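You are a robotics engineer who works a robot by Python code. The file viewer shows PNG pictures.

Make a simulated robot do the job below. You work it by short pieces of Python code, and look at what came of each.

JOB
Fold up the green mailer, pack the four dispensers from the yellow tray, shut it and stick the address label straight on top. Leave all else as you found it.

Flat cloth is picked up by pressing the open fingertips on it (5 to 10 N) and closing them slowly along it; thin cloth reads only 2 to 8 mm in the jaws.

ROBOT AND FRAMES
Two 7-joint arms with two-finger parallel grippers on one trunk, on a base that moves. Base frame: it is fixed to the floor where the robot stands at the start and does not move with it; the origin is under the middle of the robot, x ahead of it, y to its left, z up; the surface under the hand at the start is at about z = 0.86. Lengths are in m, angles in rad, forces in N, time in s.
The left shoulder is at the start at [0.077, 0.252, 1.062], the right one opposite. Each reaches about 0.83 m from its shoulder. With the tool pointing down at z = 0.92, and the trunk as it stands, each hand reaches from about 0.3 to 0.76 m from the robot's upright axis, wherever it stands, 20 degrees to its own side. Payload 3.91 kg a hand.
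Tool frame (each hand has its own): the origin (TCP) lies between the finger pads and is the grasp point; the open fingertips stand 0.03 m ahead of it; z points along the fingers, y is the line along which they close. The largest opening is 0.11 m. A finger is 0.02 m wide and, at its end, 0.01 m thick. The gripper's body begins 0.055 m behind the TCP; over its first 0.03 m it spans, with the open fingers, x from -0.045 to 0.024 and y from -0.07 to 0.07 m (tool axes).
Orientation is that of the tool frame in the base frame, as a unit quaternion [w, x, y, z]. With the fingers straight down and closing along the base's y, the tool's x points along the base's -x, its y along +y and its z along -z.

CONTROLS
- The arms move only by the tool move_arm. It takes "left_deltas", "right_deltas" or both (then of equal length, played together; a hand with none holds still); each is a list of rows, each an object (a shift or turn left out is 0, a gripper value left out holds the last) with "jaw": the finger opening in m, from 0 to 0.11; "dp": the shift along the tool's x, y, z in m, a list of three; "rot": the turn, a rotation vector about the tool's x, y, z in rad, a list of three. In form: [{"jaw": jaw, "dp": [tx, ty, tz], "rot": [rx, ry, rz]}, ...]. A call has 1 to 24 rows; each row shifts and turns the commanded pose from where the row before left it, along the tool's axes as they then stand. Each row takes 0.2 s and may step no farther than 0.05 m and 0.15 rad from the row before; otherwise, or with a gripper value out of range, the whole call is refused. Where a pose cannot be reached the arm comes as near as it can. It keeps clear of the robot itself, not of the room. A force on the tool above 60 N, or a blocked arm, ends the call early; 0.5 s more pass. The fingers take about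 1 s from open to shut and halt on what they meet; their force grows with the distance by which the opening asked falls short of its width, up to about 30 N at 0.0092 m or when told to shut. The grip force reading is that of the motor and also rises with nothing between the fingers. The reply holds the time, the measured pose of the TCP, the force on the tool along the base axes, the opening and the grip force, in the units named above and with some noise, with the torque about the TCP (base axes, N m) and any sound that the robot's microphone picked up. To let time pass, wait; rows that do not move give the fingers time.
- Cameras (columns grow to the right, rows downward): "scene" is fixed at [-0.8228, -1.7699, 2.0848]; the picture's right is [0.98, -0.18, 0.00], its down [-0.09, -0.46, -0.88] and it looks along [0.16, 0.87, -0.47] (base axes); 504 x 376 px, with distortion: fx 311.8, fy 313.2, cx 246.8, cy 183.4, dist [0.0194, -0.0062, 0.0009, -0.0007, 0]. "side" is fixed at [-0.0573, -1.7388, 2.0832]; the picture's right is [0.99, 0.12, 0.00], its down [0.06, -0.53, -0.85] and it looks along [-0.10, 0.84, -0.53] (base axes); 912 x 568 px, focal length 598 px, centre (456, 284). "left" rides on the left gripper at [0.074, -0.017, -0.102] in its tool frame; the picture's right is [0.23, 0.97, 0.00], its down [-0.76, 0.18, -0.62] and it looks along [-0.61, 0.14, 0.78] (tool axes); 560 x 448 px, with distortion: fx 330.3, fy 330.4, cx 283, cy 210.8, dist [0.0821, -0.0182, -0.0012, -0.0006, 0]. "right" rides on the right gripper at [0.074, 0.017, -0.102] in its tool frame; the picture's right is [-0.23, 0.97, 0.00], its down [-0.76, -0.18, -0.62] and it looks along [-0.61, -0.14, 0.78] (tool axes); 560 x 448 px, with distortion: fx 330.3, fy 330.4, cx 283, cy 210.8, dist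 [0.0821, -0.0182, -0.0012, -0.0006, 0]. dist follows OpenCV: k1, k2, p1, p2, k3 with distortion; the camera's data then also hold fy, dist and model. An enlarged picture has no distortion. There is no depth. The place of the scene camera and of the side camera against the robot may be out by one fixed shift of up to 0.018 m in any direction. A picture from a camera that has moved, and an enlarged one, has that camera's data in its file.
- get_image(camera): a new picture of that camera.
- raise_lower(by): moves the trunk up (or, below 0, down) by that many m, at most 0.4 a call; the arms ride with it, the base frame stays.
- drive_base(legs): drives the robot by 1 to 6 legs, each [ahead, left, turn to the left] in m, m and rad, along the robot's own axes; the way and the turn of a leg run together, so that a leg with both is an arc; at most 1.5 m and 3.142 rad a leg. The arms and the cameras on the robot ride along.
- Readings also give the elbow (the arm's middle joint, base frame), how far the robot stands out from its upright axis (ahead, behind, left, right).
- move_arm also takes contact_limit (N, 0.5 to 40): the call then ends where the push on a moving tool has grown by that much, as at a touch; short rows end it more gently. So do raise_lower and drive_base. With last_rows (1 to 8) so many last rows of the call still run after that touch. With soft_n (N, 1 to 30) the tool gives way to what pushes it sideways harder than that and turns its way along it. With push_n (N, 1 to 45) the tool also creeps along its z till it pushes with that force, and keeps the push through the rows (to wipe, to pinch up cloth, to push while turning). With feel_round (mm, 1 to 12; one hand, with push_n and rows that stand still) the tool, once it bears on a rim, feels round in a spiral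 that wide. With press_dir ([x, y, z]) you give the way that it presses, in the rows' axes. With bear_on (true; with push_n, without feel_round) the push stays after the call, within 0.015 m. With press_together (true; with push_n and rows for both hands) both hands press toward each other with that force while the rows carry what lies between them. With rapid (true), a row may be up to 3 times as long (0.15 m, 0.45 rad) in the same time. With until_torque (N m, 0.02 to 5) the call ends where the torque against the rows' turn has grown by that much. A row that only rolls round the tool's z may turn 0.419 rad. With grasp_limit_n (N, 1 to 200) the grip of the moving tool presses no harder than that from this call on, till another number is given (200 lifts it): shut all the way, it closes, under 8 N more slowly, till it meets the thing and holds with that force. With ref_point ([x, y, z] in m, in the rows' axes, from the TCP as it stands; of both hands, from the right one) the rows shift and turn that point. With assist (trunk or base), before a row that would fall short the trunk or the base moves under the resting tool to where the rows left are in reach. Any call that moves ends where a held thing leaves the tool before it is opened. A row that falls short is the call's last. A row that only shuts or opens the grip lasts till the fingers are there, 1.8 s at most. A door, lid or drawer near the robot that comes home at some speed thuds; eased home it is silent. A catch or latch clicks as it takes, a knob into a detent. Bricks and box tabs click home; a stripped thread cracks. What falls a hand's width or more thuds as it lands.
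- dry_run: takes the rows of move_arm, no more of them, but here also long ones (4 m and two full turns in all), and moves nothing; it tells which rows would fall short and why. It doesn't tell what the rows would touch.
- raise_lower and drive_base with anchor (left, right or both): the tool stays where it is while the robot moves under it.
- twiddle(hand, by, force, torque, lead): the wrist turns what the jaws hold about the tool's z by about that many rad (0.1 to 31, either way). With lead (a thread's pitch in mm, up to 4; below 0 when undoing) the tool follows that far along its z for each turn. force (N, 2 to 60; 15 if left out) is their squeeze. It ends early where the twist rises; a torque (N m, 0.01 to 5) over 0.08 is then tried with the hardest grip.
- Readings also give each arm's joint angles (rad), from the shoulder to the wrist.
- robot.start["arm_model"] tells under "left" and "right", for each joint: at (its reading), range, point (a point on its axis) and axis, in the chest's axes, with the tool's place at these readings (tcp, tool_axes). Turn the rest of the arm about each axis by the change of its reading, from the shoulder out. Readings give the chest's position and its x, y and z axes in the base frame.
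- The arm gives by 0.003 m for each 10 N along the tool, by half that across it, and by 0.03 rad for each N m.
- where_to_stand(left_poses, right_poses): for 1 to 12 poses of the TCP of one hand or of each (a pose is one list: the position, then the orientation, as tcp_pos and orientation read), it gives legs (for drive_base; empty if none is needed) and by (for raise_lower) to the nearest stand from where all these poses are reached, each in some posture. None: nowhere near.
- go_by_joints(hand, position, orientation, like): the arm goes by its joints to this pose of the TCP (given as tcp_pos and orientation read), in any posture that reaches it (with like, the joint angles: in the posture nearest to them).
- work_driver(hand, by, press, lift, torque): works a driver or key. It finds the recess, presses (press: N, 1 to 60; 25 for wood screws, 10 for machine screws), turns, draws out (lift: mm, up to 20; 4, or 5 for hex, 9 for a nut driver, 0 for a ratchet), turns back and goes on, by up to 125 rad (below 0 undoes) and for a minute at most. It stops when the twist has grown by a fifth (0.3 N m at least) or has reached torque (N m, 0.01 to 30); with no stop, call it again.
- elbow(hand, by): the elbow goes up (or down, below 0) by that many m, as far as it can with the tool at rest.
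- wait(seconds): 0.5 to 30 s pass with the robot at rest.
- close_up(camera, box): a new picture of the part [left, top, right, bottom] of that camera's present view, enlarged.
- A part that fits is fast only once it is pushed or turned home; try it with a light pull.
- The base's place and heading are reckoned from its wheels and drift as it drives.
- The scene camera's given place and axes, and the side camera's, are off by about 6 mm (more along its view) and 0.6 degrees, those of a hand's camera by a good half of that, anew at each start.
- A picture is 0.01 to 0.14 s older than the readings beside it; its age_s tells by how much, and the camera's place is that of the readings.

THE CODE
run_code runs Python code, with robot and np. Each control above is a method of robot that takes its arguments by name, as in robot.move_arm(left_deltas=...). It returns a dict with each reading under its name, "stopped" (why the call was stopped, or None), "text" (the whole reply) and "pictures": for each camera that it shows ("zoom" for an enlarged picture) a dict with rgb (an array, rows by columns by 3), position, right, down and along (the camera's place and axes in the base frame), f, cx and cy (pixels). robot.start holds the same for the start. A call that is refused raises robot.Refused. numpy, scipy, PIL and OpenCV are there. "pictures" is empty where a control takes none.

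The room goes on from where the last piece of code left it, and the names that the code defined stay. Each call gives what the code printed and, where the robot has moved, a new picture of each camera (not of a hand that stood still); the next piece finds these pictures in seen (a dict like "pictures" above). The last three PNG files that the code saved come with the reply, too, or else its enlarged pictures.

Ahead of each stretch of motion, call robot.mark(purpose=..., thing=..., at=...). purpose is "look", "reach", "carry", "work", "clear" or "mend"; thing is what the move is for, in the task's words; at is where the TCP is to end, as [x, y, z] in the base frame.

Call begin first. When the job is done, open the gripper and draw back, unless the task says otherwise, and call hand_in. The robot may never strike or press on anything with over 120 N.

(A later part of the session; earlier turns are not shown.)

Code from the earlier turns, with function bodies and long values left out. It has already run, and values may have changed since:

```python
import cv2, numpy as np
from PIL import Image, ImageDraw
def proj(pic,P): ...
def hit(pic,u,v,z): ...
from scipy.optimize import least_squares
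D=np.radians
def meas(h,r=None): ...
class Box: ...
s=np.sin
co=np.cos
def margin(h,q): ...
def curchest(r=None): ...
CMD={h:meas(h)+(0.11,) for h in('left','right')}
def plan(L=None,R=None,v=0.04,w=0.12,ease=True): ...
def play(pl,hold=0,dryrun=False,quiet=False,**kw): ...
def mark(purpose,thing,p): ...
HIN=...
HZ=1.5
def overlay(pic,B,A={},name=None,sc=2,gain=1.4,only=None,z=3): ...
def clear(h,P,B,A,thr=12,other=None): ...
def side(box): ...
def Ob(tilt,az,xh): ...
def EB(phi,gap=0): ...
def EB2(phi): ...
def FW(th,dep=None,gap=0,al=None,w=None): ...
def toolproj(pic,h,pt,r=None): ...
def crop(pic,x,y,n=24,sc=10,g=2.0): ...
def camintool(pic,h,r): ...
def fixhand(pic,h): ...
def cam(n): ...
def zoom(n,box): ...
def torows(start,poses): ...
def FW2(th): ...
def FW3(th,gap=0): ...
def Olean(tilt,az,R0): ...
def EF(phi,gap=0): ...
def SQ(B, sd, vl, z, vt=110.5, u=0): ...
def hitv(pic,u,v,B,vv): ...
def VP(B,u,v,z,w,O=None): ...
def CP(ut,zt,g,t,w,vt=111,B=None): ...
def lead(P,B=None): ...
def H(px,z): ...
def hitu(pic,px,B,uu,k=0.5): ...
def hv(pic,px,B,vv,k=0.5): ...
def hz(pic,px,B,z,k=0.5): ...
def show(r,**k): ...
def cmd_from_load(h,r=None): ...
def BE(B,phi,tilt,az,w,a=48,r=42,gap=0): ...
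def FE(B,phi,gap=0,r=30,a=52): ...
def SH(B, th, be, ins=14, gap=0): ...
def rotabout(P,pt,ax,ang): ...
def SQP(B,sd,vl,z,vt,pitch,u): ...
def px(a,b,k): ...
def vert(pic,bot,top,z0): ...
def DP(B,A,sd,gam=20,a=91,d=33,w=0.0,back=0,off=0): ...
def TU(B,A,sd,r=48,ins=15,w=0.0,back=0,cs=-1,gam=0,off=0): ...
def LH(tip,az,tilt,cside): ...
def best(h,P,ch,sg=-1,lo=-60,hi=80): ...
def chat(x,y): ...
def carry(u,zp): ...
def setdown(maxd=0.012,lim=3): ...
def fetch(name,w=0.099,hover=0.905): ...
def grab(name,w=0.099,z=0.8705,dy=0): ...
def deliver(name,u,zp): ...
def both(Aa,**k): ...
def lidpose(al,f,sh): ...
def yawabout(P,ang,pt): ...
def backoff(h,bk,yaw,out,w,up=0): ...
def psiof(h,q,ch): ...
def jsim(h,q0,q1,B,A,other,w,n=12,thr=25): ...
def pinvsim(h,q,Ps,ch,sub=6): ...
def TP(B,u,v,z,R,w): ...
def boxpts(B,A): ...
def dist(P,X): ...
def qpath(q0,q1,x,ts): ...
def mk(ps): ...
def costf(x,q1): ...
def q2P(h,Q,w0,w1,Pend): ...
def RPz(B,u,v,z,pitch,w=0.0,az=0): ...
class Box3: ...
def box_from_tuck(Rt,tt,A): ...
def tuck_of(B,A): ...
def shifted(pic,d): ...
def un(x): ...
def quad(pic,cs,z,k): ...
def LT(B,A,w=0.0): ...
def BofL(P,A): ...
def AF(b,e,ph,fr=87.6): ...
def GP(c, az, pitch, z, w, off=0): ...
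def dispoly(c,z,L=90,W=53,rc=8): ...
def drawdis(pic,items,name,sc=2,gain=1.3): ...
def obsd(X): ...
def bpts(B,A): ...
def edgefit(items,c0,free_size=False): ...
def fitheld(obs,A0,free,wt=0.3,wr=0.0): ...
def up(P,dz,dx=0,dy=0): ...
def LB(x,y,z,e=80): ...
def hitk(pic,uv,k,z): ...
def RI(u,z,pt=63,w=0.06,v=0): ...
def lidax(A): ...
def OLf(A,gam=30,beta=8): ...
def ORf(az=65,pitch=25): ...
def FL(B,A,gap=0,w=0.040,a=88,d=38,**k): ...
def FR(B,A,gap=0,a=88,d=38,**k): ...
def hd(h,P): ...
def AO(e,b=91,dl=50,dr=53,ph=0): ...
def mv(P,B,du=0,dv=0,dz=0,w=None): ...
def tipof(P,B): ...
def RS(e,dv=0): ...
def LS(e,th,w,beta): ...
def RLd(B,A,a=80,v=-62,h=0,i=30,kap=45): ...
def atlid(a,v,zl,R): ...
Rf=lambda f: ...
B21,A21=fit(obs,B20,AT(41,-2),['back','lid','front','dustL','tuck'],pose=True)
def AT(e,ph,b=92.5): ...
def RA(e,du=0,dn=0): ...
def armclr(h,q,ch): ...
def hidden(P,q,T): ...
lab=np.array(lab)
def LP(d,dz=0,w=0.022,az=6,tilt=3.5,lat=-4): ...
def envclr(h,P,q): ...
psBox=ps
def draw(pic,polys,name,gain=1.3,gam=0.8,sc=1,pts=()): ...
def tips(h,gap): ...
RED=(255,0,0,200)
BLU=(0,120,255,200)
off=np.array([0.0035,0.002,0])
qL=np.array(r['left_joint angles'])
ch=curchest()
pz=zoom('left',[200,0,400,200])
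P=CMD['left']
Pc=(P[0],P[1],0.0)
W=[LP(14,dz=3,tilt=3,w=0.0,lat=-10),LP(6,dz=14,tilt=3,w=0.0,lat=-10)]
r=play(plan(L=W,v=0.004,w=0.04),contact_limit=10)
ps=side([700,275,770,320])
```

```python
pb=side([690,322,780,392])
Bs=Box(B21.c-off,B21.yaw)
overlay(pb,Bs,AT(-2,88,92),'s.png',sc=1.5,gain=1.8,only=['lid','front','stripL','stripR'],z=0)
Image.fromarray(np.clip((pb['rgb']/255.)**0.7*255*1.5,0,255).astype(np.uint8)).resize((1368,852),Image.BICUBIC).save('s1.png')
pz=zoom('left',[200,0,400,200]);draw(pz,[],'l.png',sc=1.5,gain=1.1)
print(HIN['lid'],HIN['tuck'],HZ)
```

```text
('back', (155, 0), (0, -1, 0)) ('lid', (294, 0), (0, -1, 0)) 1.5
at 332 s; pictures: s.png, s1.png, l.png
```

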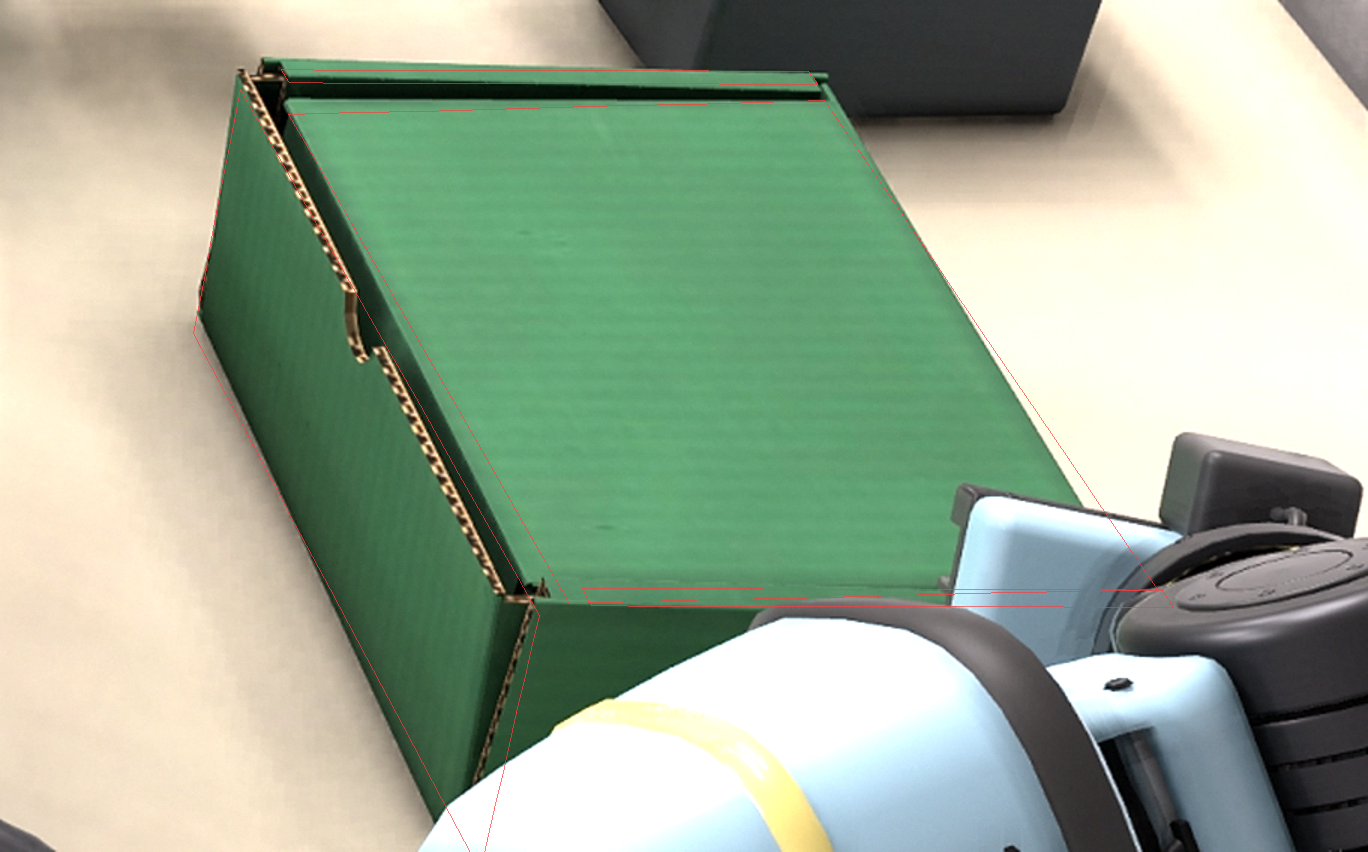

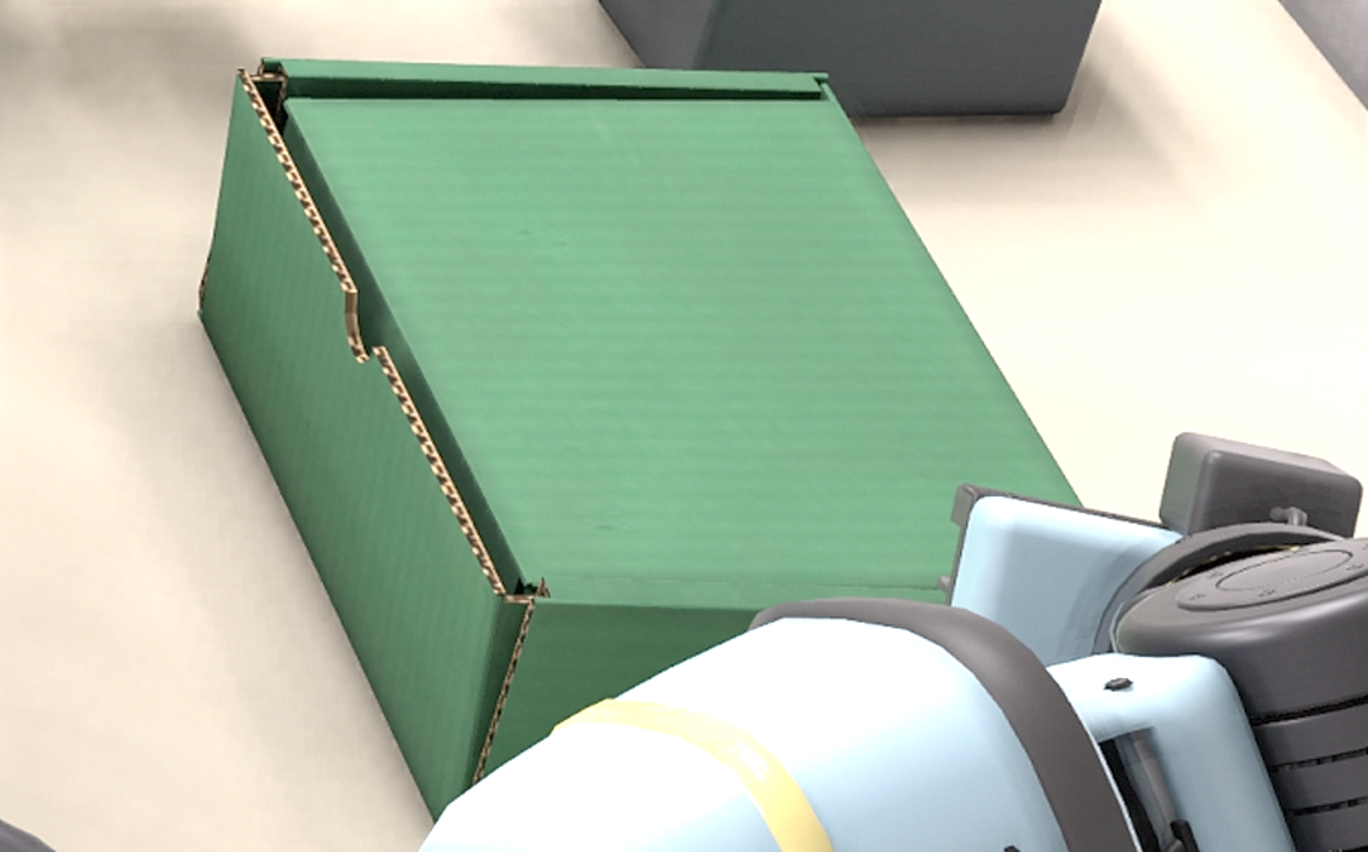

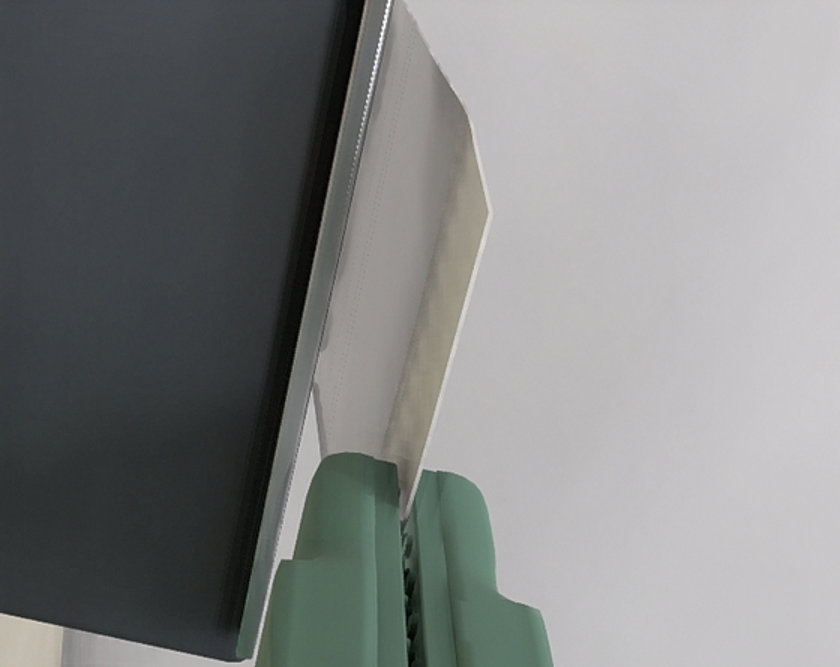

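```python
def H(pic,u,v,z,k=1.5): return hit(pic,(u+0.5)/k-0.5,(v+0.5)/k-0.5,z)+off
zt=0.8595
def ang(a,b): d=b-a;return np.degrees(np.arctan2(d[1],d[0]))
fl,fr=H(pb,289,98,zt+.082),H(pb,527,582,zt+.082)
bl,br=H(pb,828,85,zt+.083),H(pb,1082,505,zt+.083)
s0,s1=H(pb,262,58,zt+.087),H(pb,828,73,zt+.087)
w0,w1=H(pb,199,316,zt),H(pb,436,820,zt)
r0,r1=H(pb,535,601,zt+.087),H(pb,775,607,zt+.087)
for nm,a,b,o in (('lidfront',fr,fl,90),('lidback',br,bl,90),('stripL',s0,s1,0),('bottom',w1,w0,90),('stripR',r0,r1,0)): print(nm,a.round(4),b.round(4),round(ang(a,b)-o,2))
Bt=Box(B21.c,D(4.3))
for nm,a in dict(fl=fl,fr=fr,bl=bl,br=br,s0=s0,s1=s1,w0=w0,w1=w1,r0=r0,r1=r1).items(): print(nm,Bt.inv(a).round(1))
```

```text
lidfront [ 0.5642 -0.3049  0.9415] [ 0.5504 -0.111   0.9415] 4.07
lidback [ 0.7045 -0.2595  0.9425] [ 0.6916 -0.0887  0.9425] 4.3
stripL [ 0.5446 -0.1007  0.9465] [ 0.6906 -0.089   0.9465] 4.61
bottom [ 0.5629 -0.2981  0.8595] [ 0.5468 -0.0992  0.8595] 4.62
stripR [ 0.5617 -0.3181  0.9465] [ 0.6178 -0.3132  0.9465] 5.0
fl [-72.2  99.1  82. ]
fr [-72.9 -95.3  82. ]
bl [ 70.3 110.7  83. ]
br [ 70.3 -60.6  83. ]
s0 [-77.1 109.7  87. ]
s1 [ 69.2 110.5  87. ]
w0 [-74.8 111.1   0. ]
w1 [-73.7 -88.5   0. ]
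r0 [ -76.4 -108.3   87. ]
r1 [ -20.1 -107.6   87. ]
at 332 s; pictures: none, as the robot has not moved
```

```python
BF=Box(Bt.P(-1.1,1.2,0),D(4.4));print(BF.c)
W=[LH((0.655,0.043,0.975),5.5,3,1),LH((0.645,0.02,0.995),5,3,1)]
mark('carry','address label',W[-1][0])
r=play(plan(L=W,v=0.012,w=0.04),hold=1)
ps=side([700,262,780,325])
draw(ps,[],'s.png',gain=1.0)
pL=cam('left');pR=cam('right')
pz=zoom('right',[270,80,470,200]);draw(pz,[],'r.png',sc=2,gain=1.0)
```

```text
[ 0.6286 -0.2032  0.8595]
t 333.8 stopped: None
  left [0.6139, 0.0177, 0.9976] [-0.3, -0.1, -0.2] [-0.02, -0.03, 0.02] 0.0002 30.6 [1.789, 0.744, -1.337, 2.072, -0.148, -1.379, -0.127]
  right [0.6788, -0.349, 0.9852] [-0.3, -0.5, 0.2] [-0.02, -0.01, -0.02] 0.0 3.5 [1.941, 0.585, -1.08, 1.007, 2.115, -1.218, -1.065]
  >> left joints allow a turn about the tool's z of: [3.84, -4.189]
  err left [-1.3  0.3  1. ] [-0.   0.  -0.2]
at 334 s; pictures: scene, left, side, s.png, r.png
```

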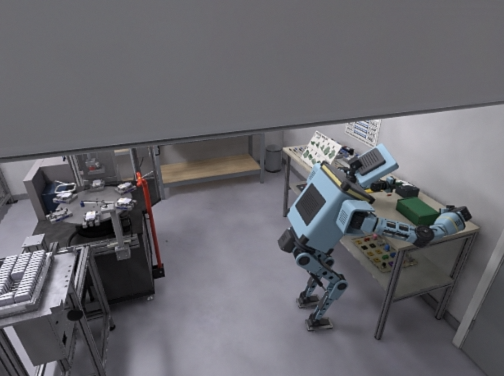

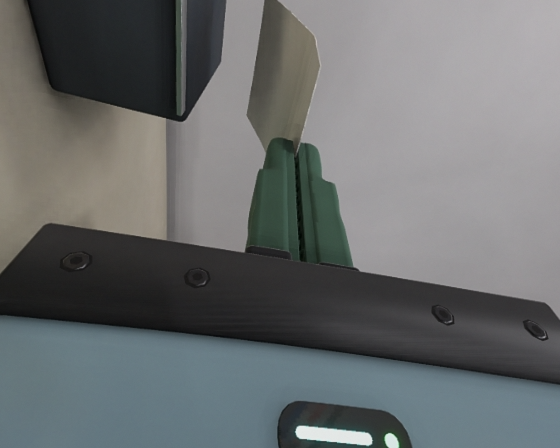

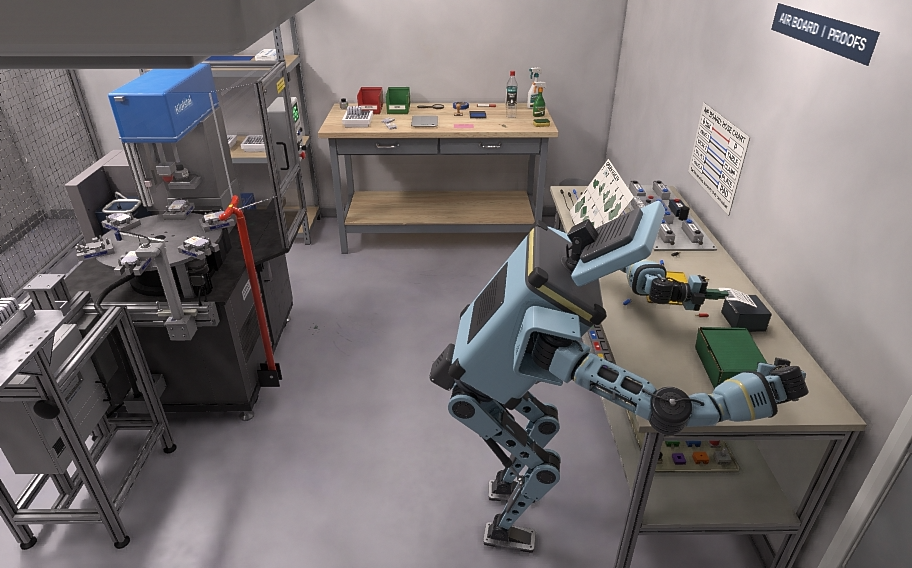

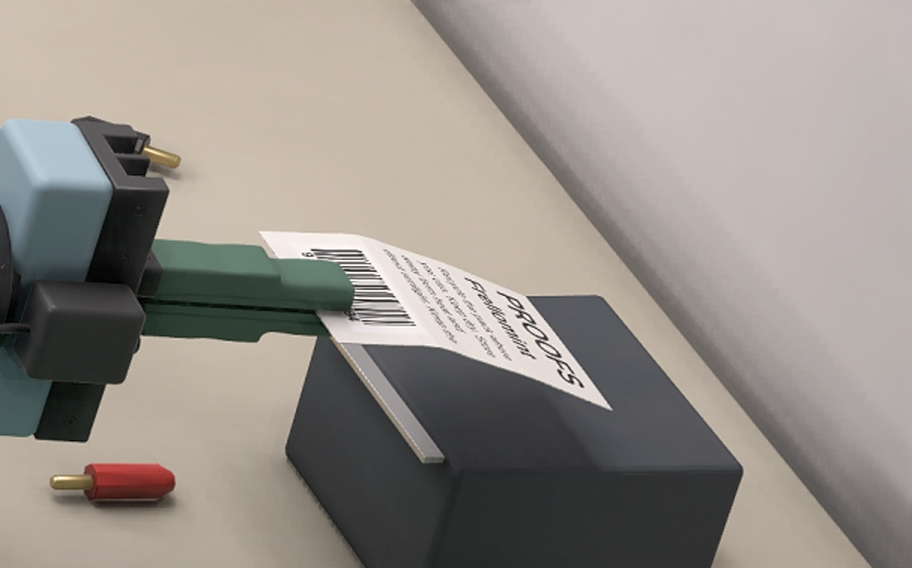

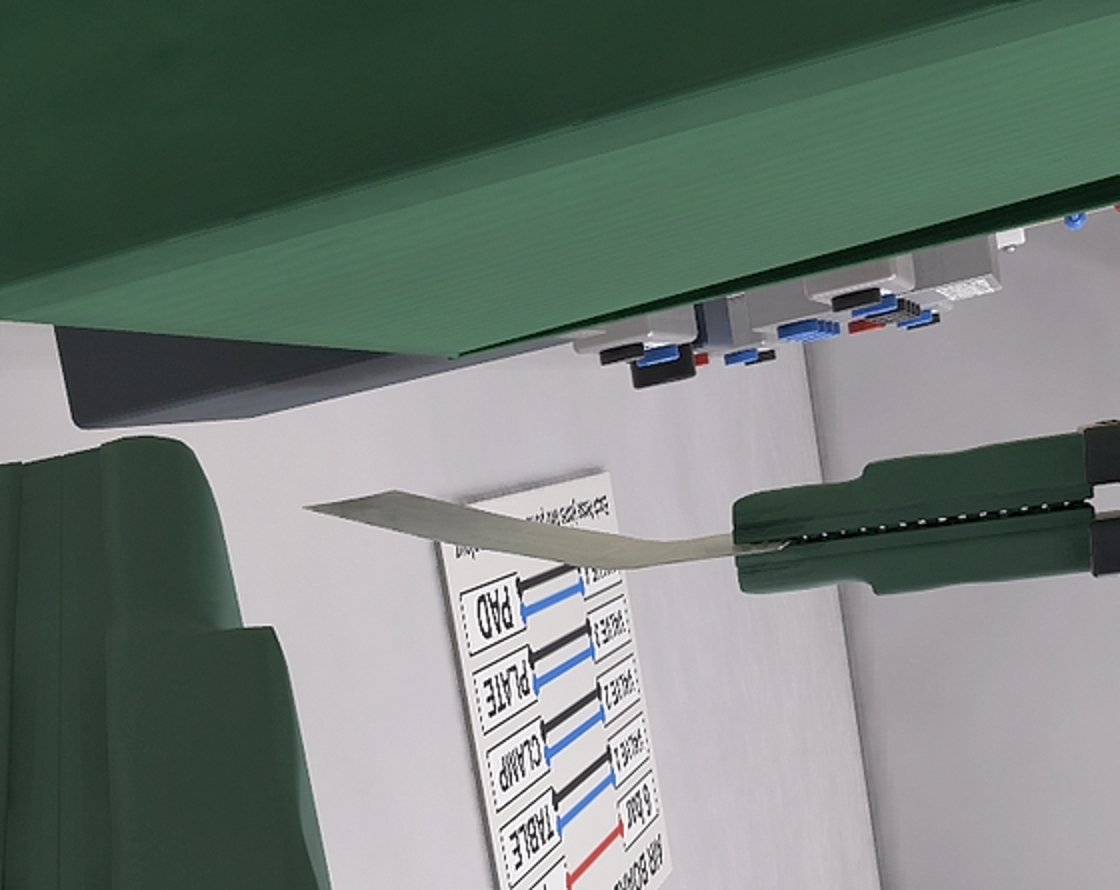

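```python
def labpts(P,x):
    # x: depth, lateral, skew, bend0, bend1, bend2 ; returns dict name->world
    d,lat,sk,b0,b1,b2=x;p,R=P[0],P[1]
    f=co(D(sk))*np.array([0,0,1.])+s(D(sk))*np.array([1.,0,0]);l=co(D(sk))*np.array([1.,0,0])-s(D(sk))*np.array([0,0,1.]);u_=np.array([0,1.,0])
    c=np.array([0,0,30.])-d*f+lat*l;out={};a=0
    for i,b in enumerate((b0,b1,b2,None)):
        out['L%d'%i]=p+R@(c+38*l)/1000;out['R%d'%i]=p+R@(c-38*l)/1000
        if b is None:break
        a+=b;c=c+38*(co(D(a))*f-s(D(a))*u_)
    return out
Pm=meas('left');psS=dict(ps,position=ps['position']+off)
obs=[(psS,'L0',259,232),(psS,'L1',362,236),(psS,'R3',612,409),(psS,'R1',440,347),(psS,'R0',338,340),
 (pz,'R3',152,254),(pz,'L3',194,245),(pz,'R1',309,285),(pL,'L0',320,66),(pL,'L1',314,37),(pL,'R3',247,116)]
def fl_(x):
    o=labpts(Pm,x[:6]);res=[]
    for pic,k,u,v in obs:
        X=o[k]+(x[6:9]/1000 if pic is psS else 0)+(x[9:12]/1000 if pic is pz else 0)
        res+=list((proj(pic,X)-[u,v])*np.linalg.norm(X-pic['position'])/pic['f']*1000)
    return np.r_[res,x[6:]*0.2,x[3]*0.3]
rr=least_squares(fl_,np.r_[17,10,3.3,0,15,5,np.zeros(6)],loss='soft_l1');print(rr.x.round(1),rr.fun[:22].reshape(-1,2).round(1).tolist())
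XL=rr.x[:6];o=labpts(Pm,XL);print({k:v.round(4) for k,v in o.items()})
poly=[o[k] for k in('L0','L1','L2','L3','R3','R2','R1','R0')]
draw(psS,[(poly,RED),([o['L1'],o['R1']],BLU),([o['L2'],o['R2']],BLU)]+[(T,BLU) for T in tips('left',0)],'s.png',gain=1.0)
draw(pL,[(poly,RED)],'l.png',sc=2,gain=1.0)
```

```text
[10.5  6.6  2.  -0.5 14.8  8.1 -0.4  2.5  0.2 -3.5 -2.5 -0.5] [[0.4, -0.9], [-0.6, -0.8], [1.1, 0.7], [-0.0, 0.0], [-0.8, 1.1], [-0.2, -0.0], [1.9, 0.5], [-1.2, -0.4], [0.2, -0.1], [0.1, -0.2], [-0.4, 0.4]]
{'L0': array([0.628 , 0.0632, 0.9966]), 'R0': array([ 0.637 , -0.0122,  0.9965]), 'L1': array([0.6657, 0.0677, 0.9949]), 'R1': array([ 0.6747, -0.0078,  0.9948]), 'L2': array([0.7018, 0.072 , 0.9836]), 'R2': array([ 0.7107, -0.0035,  0.9835]), 'L3': array([0.7359, 0.0761, 0.9673]), 'R3': array([0.7448, 0.0006, 0.9672])}
at 334 s; pictures: s.png, l.png
```

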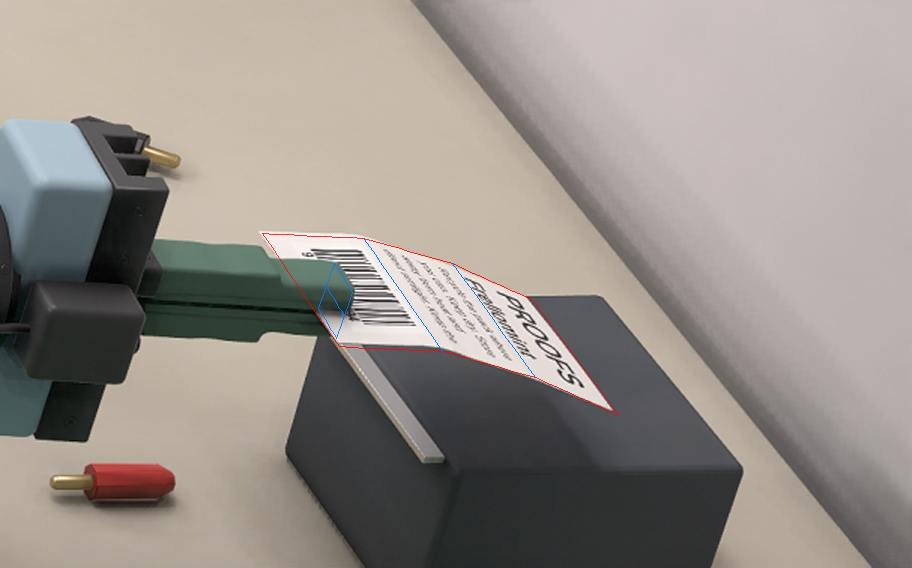

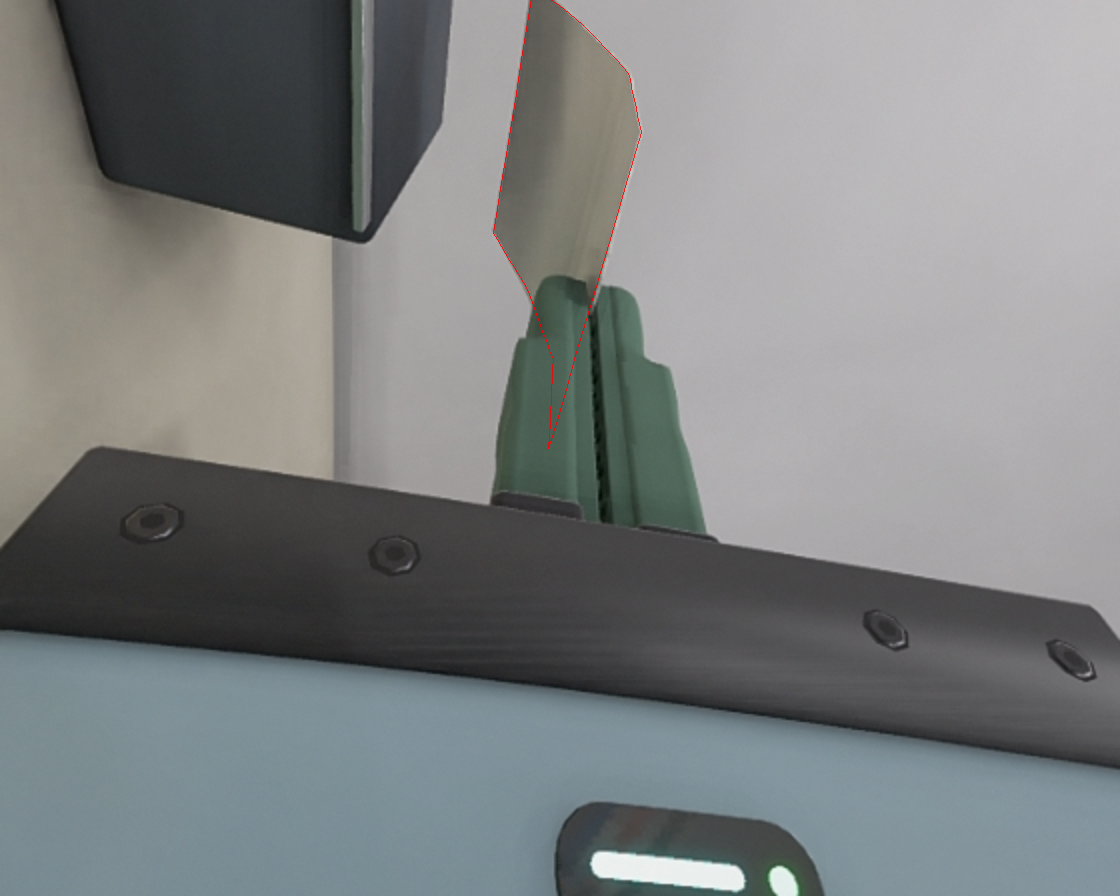

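```python
ch=curchest();qL=np.array(r['left_joint angles']);qR=np.array(r['right_joint angles'])
AZ=4.4-2.0;V0=-7.5
def LB(u,z,tilt,v=None,w=0.0,az=None):
    P=LH(BF.P(u,V0 if v is None else v,z),AZ if az is None else az,tilt,1);return (P[0],P[1],w)
A0=AT(-0.5,88,91)
W=[LB(-15,140,3,v=110,az=3.5),LB(-36,134,3,v=25),LB(-41,122,3)]
W2=[LB(-41,113,3),LB(-43,104,9),LB(-45,97.5,15),LB(-75,108,15)]
for P,q in zip(W+W2,pinvsim('left',qL,W+W2,ch)):
    o=labpts(P,XL);print(q.round(2),round(margin('left',q),2),armclr('left',q,ch),clear('left',P,BF,A0,thr=10,other=CMD['right']),BF.inv(o['L3']).round(1),BF.inv(o['R3']).round(1))
pl=plan(L=W,v=0.025,w=0.06);print(len(pl['left']))
print(play(plan(L=W+W2,v=0.025,w=0.06),dryrun=True))
```

```text
[ 1.81  0.43 -1.39  2.05 -0.21 -1.64 -0.17] 0.36 (array([0.358, 0.196, 0.966]), array([ 0.386, -0.108,  1.011]), 106)  [ 82.2 156.5 111.4] [ 83.6  80.6 111.3]
[ 1.81  0.18 -1.43  1.91 -0.25 -1.73 -0.17] 0.28 (array([0.375, 0.115, 0.96 ]), array([ 0.371, -0.19 ,  1.005]), 100)  [ 62.1  69.7 105.4] [ 62.1  -6.3 105.3]
[ 1.8   0.09 -1.46  1.81 -0.28 -1.73 -0.15] 0.27 (array([0.375, 0.083, 0.955]), array([ 0.369, -0.223,  0.993]), 95)  [57.1 37.2 93.4] [ 57.1 -38.8  93.3]
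[ 1.79  0.09 -1.47  1.81 -0.29 -1.73 -0.13] 0.28 (array([0.374, 0.084, 0.951]), array([ 0.369, -0.223,  0.984]), 91)  [57.1 37.2 84.4] [ 57.1 -38.8  84.3]
[ 1.78  0.08 -1.42  1.82 -0.2  -1.74 -0.17] 0.26 (array([0.373, 0.082, 0.949]), array([ 0.369, -0.223,  0.998]), 89) f-/front 10, f-/lid 9, f-/tuck 9 [51.5 37.3 65.5] [ 51.5 -38.7  65.1]
[ 1.77  0.07 -1.37  1.82 -0.1  -1.76 -0.21] 0.24 (array([0.373, 0.079, 0.948]), array([ 0.372, -0.223,  1.014]), 88) f-/front 6, f-/lid 4, f-/tuck 4 [45.  37.5 49.5] [ 44.9 -38.5  48.8]
[ 1.77  0.06 -1.37  1.9  -0.1  -1.87 -0.21] 0.14 (array([0.373, 0.072, 0.949]), array([ 0.342, -0.225,  1.024]), 89)  [15.  37.5 60. ] [ 14.9 -38.5  59.3]
11
every row is in reach
at 334 s; pictures: scene, side
```

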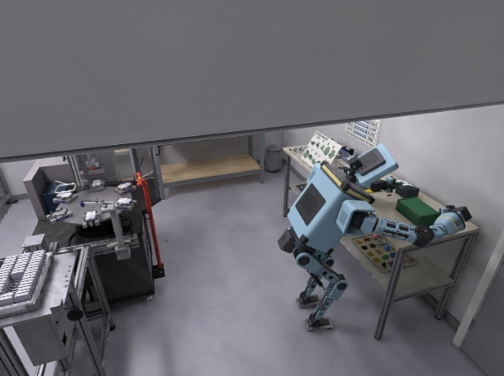

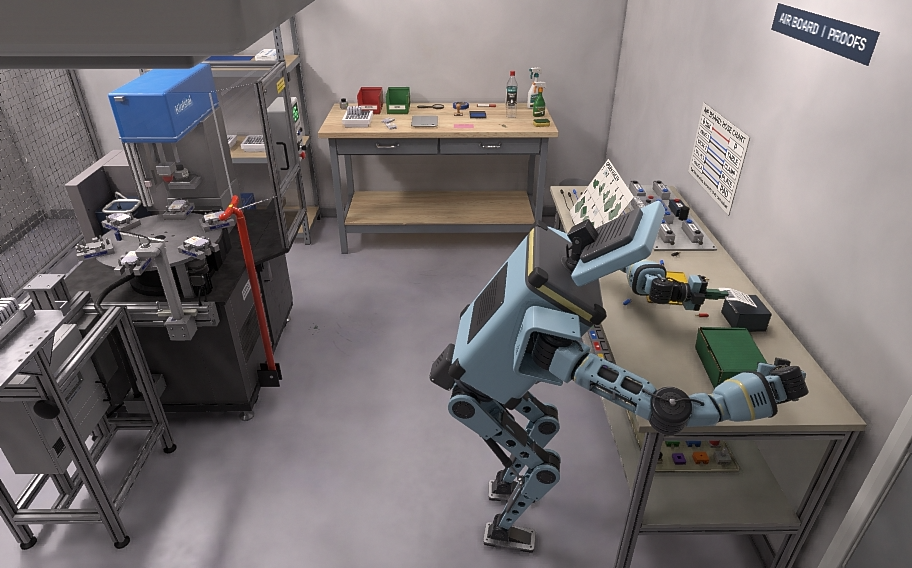

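```python
mark('carry','address label',W[-1][0])
r=play(plan(L=W,v=0.02,w=0.06),hold=2)
pb=side([690,322,780,392]);psS=dict(pb,position=pb['position']+off)
Pm=meas('left');o=labpts(Pm,XL);poly=[o[k] for k in('L0','L1','L2','L3','R3','R2','R1','R0')]
lidp=[BF.P(u,v,83) for u,v in((-71.4,-97.5),(71.4,-97.5),(71.4,97.5),(-71.4,97.5))]
tgt=[BF.P(u,v,83.5) for u,v in((-57,-38),(57,-38),(57,38),(-57,38))]
draw(psS,[(poly,RED),(lidp,BLU),(tgt,(255,255,0,200))],'s.png',gain=1.1,sc=1.5)
pz=zoom('right',[280,50,560,200]);draw(pz,[(poly,RED),(lidp,BLU)],'r.png',sc=2,gain=1.0)
pL=cam('left');draw(pL,[(poly,RED),(lidp,BLU)],'l.png',sc=2,gain=1.0)
```

```text
t 337.1 stopped: None
  left [0.558, -0.2147, 0.9821] [-0.1, -0.5, 0.7] [0.0, -0.02, 0.02] 0.0002 30.2 [1.808, 0.094, -1.468, 1.826, -0.274, -1.738, -0.141]
  right [0.6788, -0.349, 0.9854] [0.1, 0.0, 0.5] [0.03, 0.03, 0.01] 0.0 3.8 [1.944, 0.586, -1.079, 1.009, 2.115, -1.22, -1.061]
  >> left joints allow a turn about the tool's z of: [3.316, -3.142]
  err left [-0.4  0.4 -1. ] [ 0.1 -0.1 -0.2]
at 337 s; pictures: scene, left, side, s.png, r.png, l.png
```

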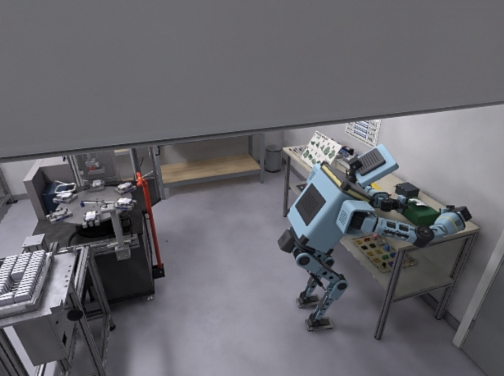

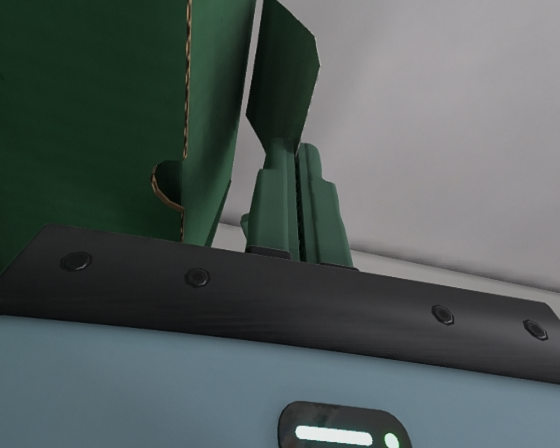

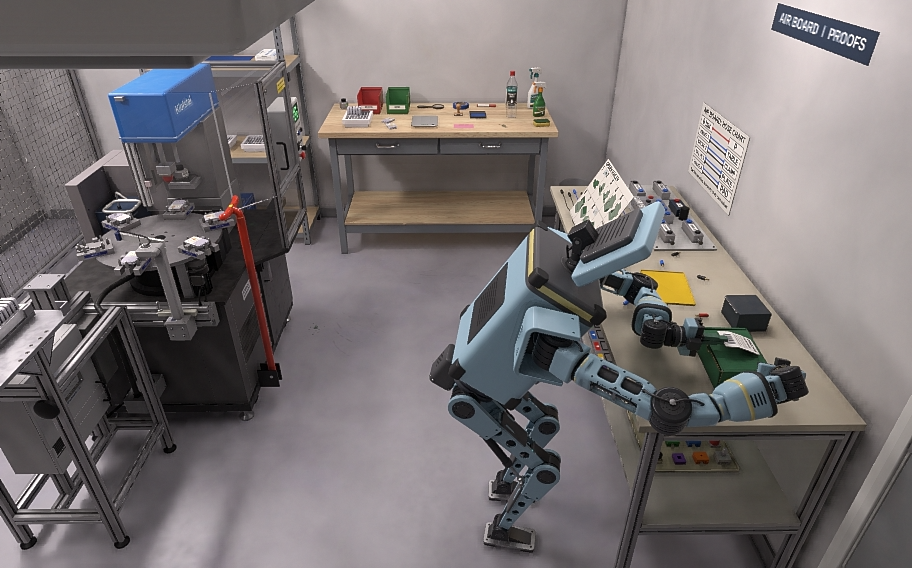

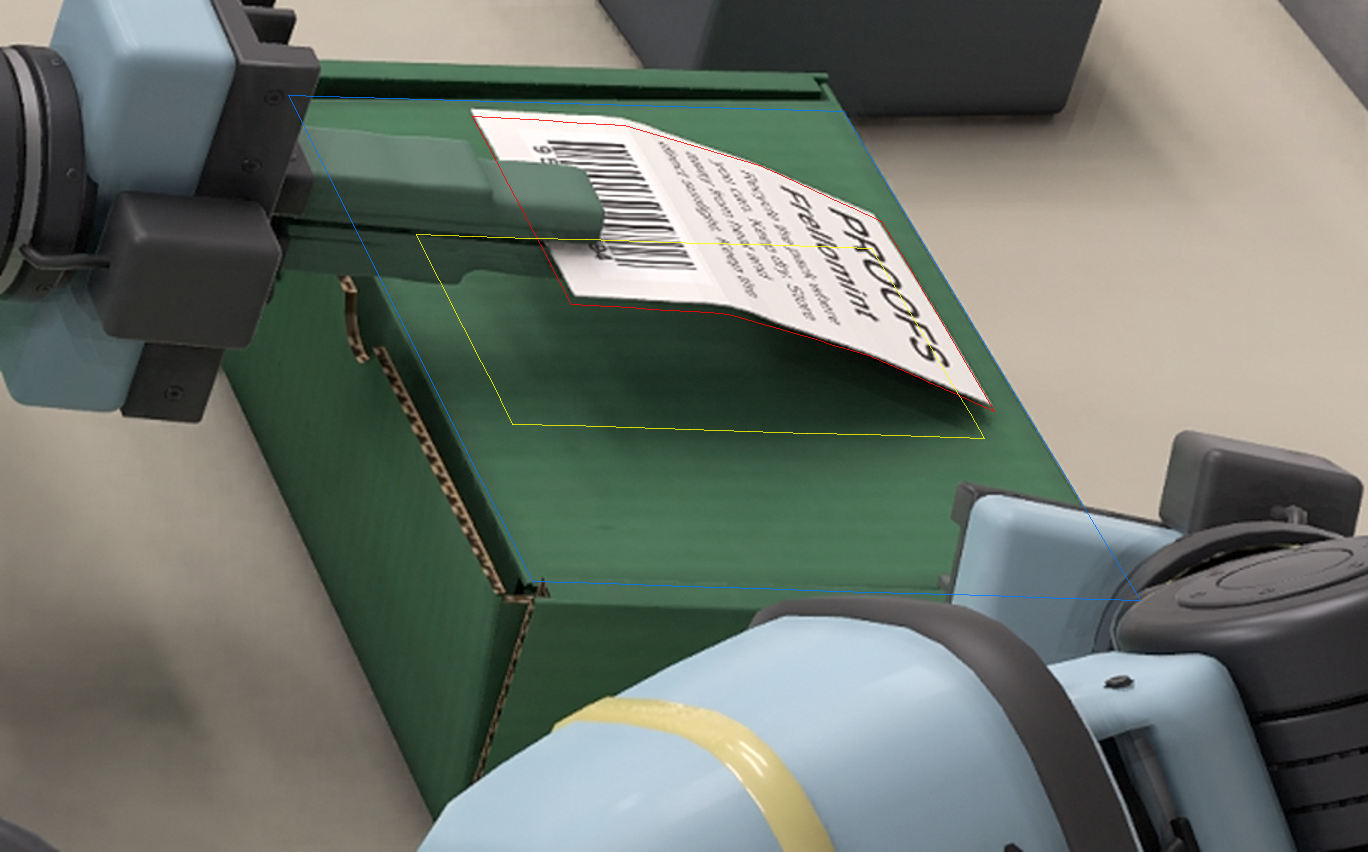

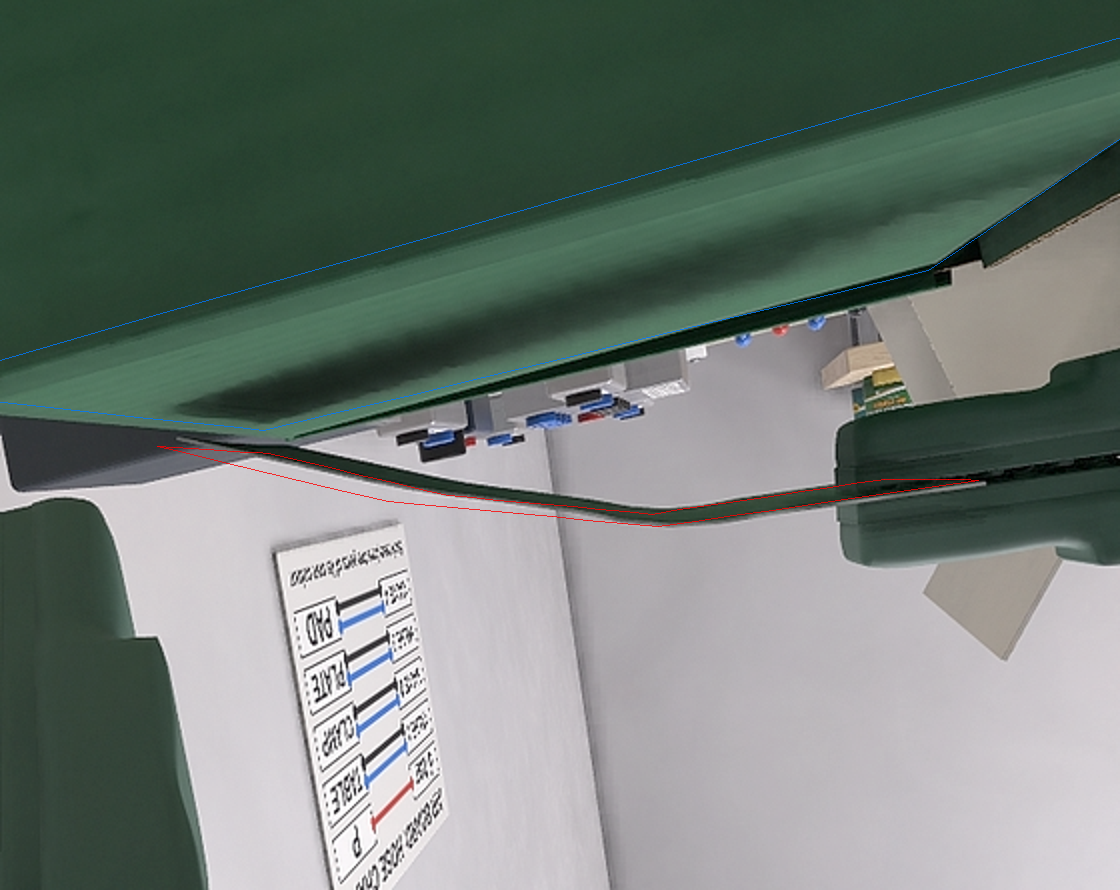

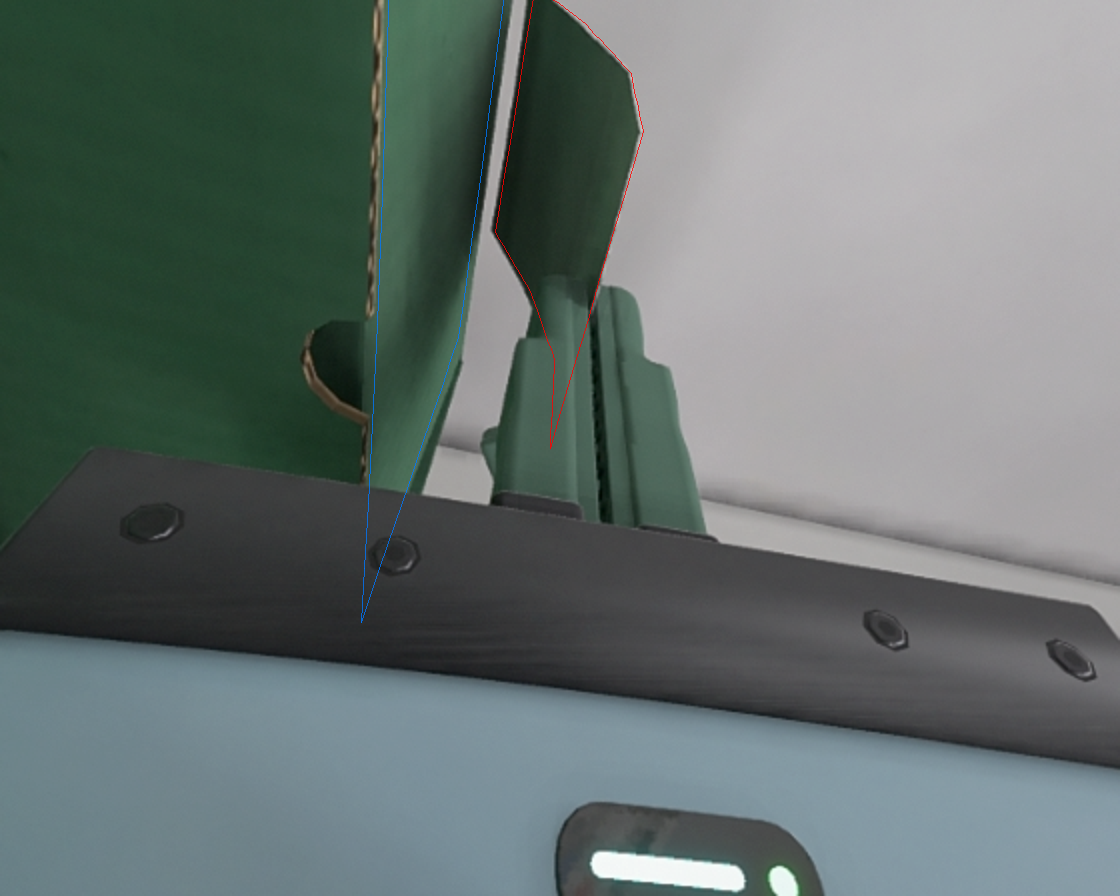

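```python
a,b=H(pb,575,295,o['R0'][2]),H(pb,471,109,o['L0'][2]);print('near',ang(a,b)-90,BF.inv(a).round(1),BF.inv(b).round(1))
a,b=H(pb,990,405,o['R3'][2]-0.001),H(pb,874,213,o['L3'][2]-0.001);print('far',ang(a,b)-90,BF.inv(a).round(1),BF.inv(b).round(1))
ch=curchest();qL=np.array(r['left_joint angles']);qR=np.array(r['right_joint angles'])
W2=[LB(-41,115,3,v=-8.5),LB(-43,105,9,v=-8.5),LB(-45,97.5,15,v=-8.5)]
def RPr(u,z,v=0,pitch=50,az=65): 
    P=RPz(BF,u,v,z,pitch,0,az);lo=P[0]+P[1]@np.array([0.008,0,0.029])  # lowest rounded edge of the tips
    return (P[0]+BF.P(u,v,z)-lo,P[1],0.0)
WR=[RPr(40,112,v=-55,pitch=42,az=70),RPr(38,104,v=-10),RPr(38,94)]
for P,q in zip(WR+[RPr(38,84),RPr(0,84),RPr(-38,84)],pinvsim('right',qR,WR+[RPr(38,84),RPr(0,84),RPr(-38,84)],ch)):
    print(q.round(2),round(margin('right',q),2),clear('right',P,BF,A0,thr=8,other=W2[-1]))
```

```text
near 5.358177122274299 [-49.9 -34.7 121.5] [-51.1  40.7 121.8]
far 4.650025951128086 [ 57.4 -34.6  91.4] [57.  42.2 91.7]
[ 2.08  0.48 -1.24  1.11  1.93 -1.18 -0.74] 0.83 
[ 2.16  0.38 -1.35  1.13  1.81 -1.16 -0.5 ] 0.78 
[ 2.14  0.36 -1.36  1.13  1.8  -1.14 -0.49] 0.76 f+/lid 7, f-/lid 7, hands 34
[ 2.13  0.37 -1.36  1.14  1.79 -1.13 -0.49] 0.77 f+/lid -2, f-/lid -2, hands 25
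[ 2.13  0.47 -1.38  1.37  1.75 -1.09 -0.35] 0.84 f+/lid -2, f-/lid -2, hands 13
[ 2.13  0.56 -1.4   1.57  1.71 -1.06 -0.23] 0.84 f+/lid -1, f-/lid -2, hands -16
at 337 s; pictures: none, as the robot has not moved
```

```python
AZ=2.0;V0=-9.5
W2=[LB(-41,116,3),LB(-42.8,106,9),LB(-45,96.5,15)]
WR=[RPr(40,112,v=-60,pitch=42,az=70),RPr(38,106,v=-15),RPr(38,95,v=1)]
pl=plan(L=W2,R=WR,v=0.012,w=0.04);print(len(pl['left']))
mark('carry','address label',W2[-1][0])
r=play(pl,hold=1)
pR=cam('right');pL=cam('left')
draw(pR,[(lidp,BLU),(tgt,(255,255,0,200))],'r.png',sc=2,gain=1.0)
draw(pL,[(lidp,BLU),(tgt,(255,255,0,200))],'l.png',sc=2,gain=1.2)
pb=side([690,322,780,392]);psS=dict(pb,position=pb['position']+off)
draw(psS,[(lidp,BLU),(tgt,(255,255,0,200))],'s.png',gain=1.1,sc=1)
```

```text
15
t 340.7 stopped: None
  left [0.554, -0.2168, 0.9638] [0.1, -0.2, 0.5] [0.0, 0.02, -0.04] 0.0002 29.6 [1.768, 0.077, -1.375, 1.822, -0.099, -1.761, -0.206]
  right [0.6628, -0.2111, 0.9843] [0.5, 0.5, 0.1] [0.0, 0.0, 0.05] 0.0 3.3 [2.131, 0.361, -1.335, 1.133, 1.782, -1.148, -0.483]
  >> left joints allow a turn about the tool's z of: [3.665, -2.618] | right joints allow a turn about the tool's z of: [3.84, -2.443]
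  err left [-1.5  0.4  0. ] [ 0.3 -0.2 -0.1]
  err right [ 0.8 -0.1  2.4] [ 0.3 -0.  -0.2]
at 341 s; pictures: scene, right, left, side, r.png, l.png, s.png
```

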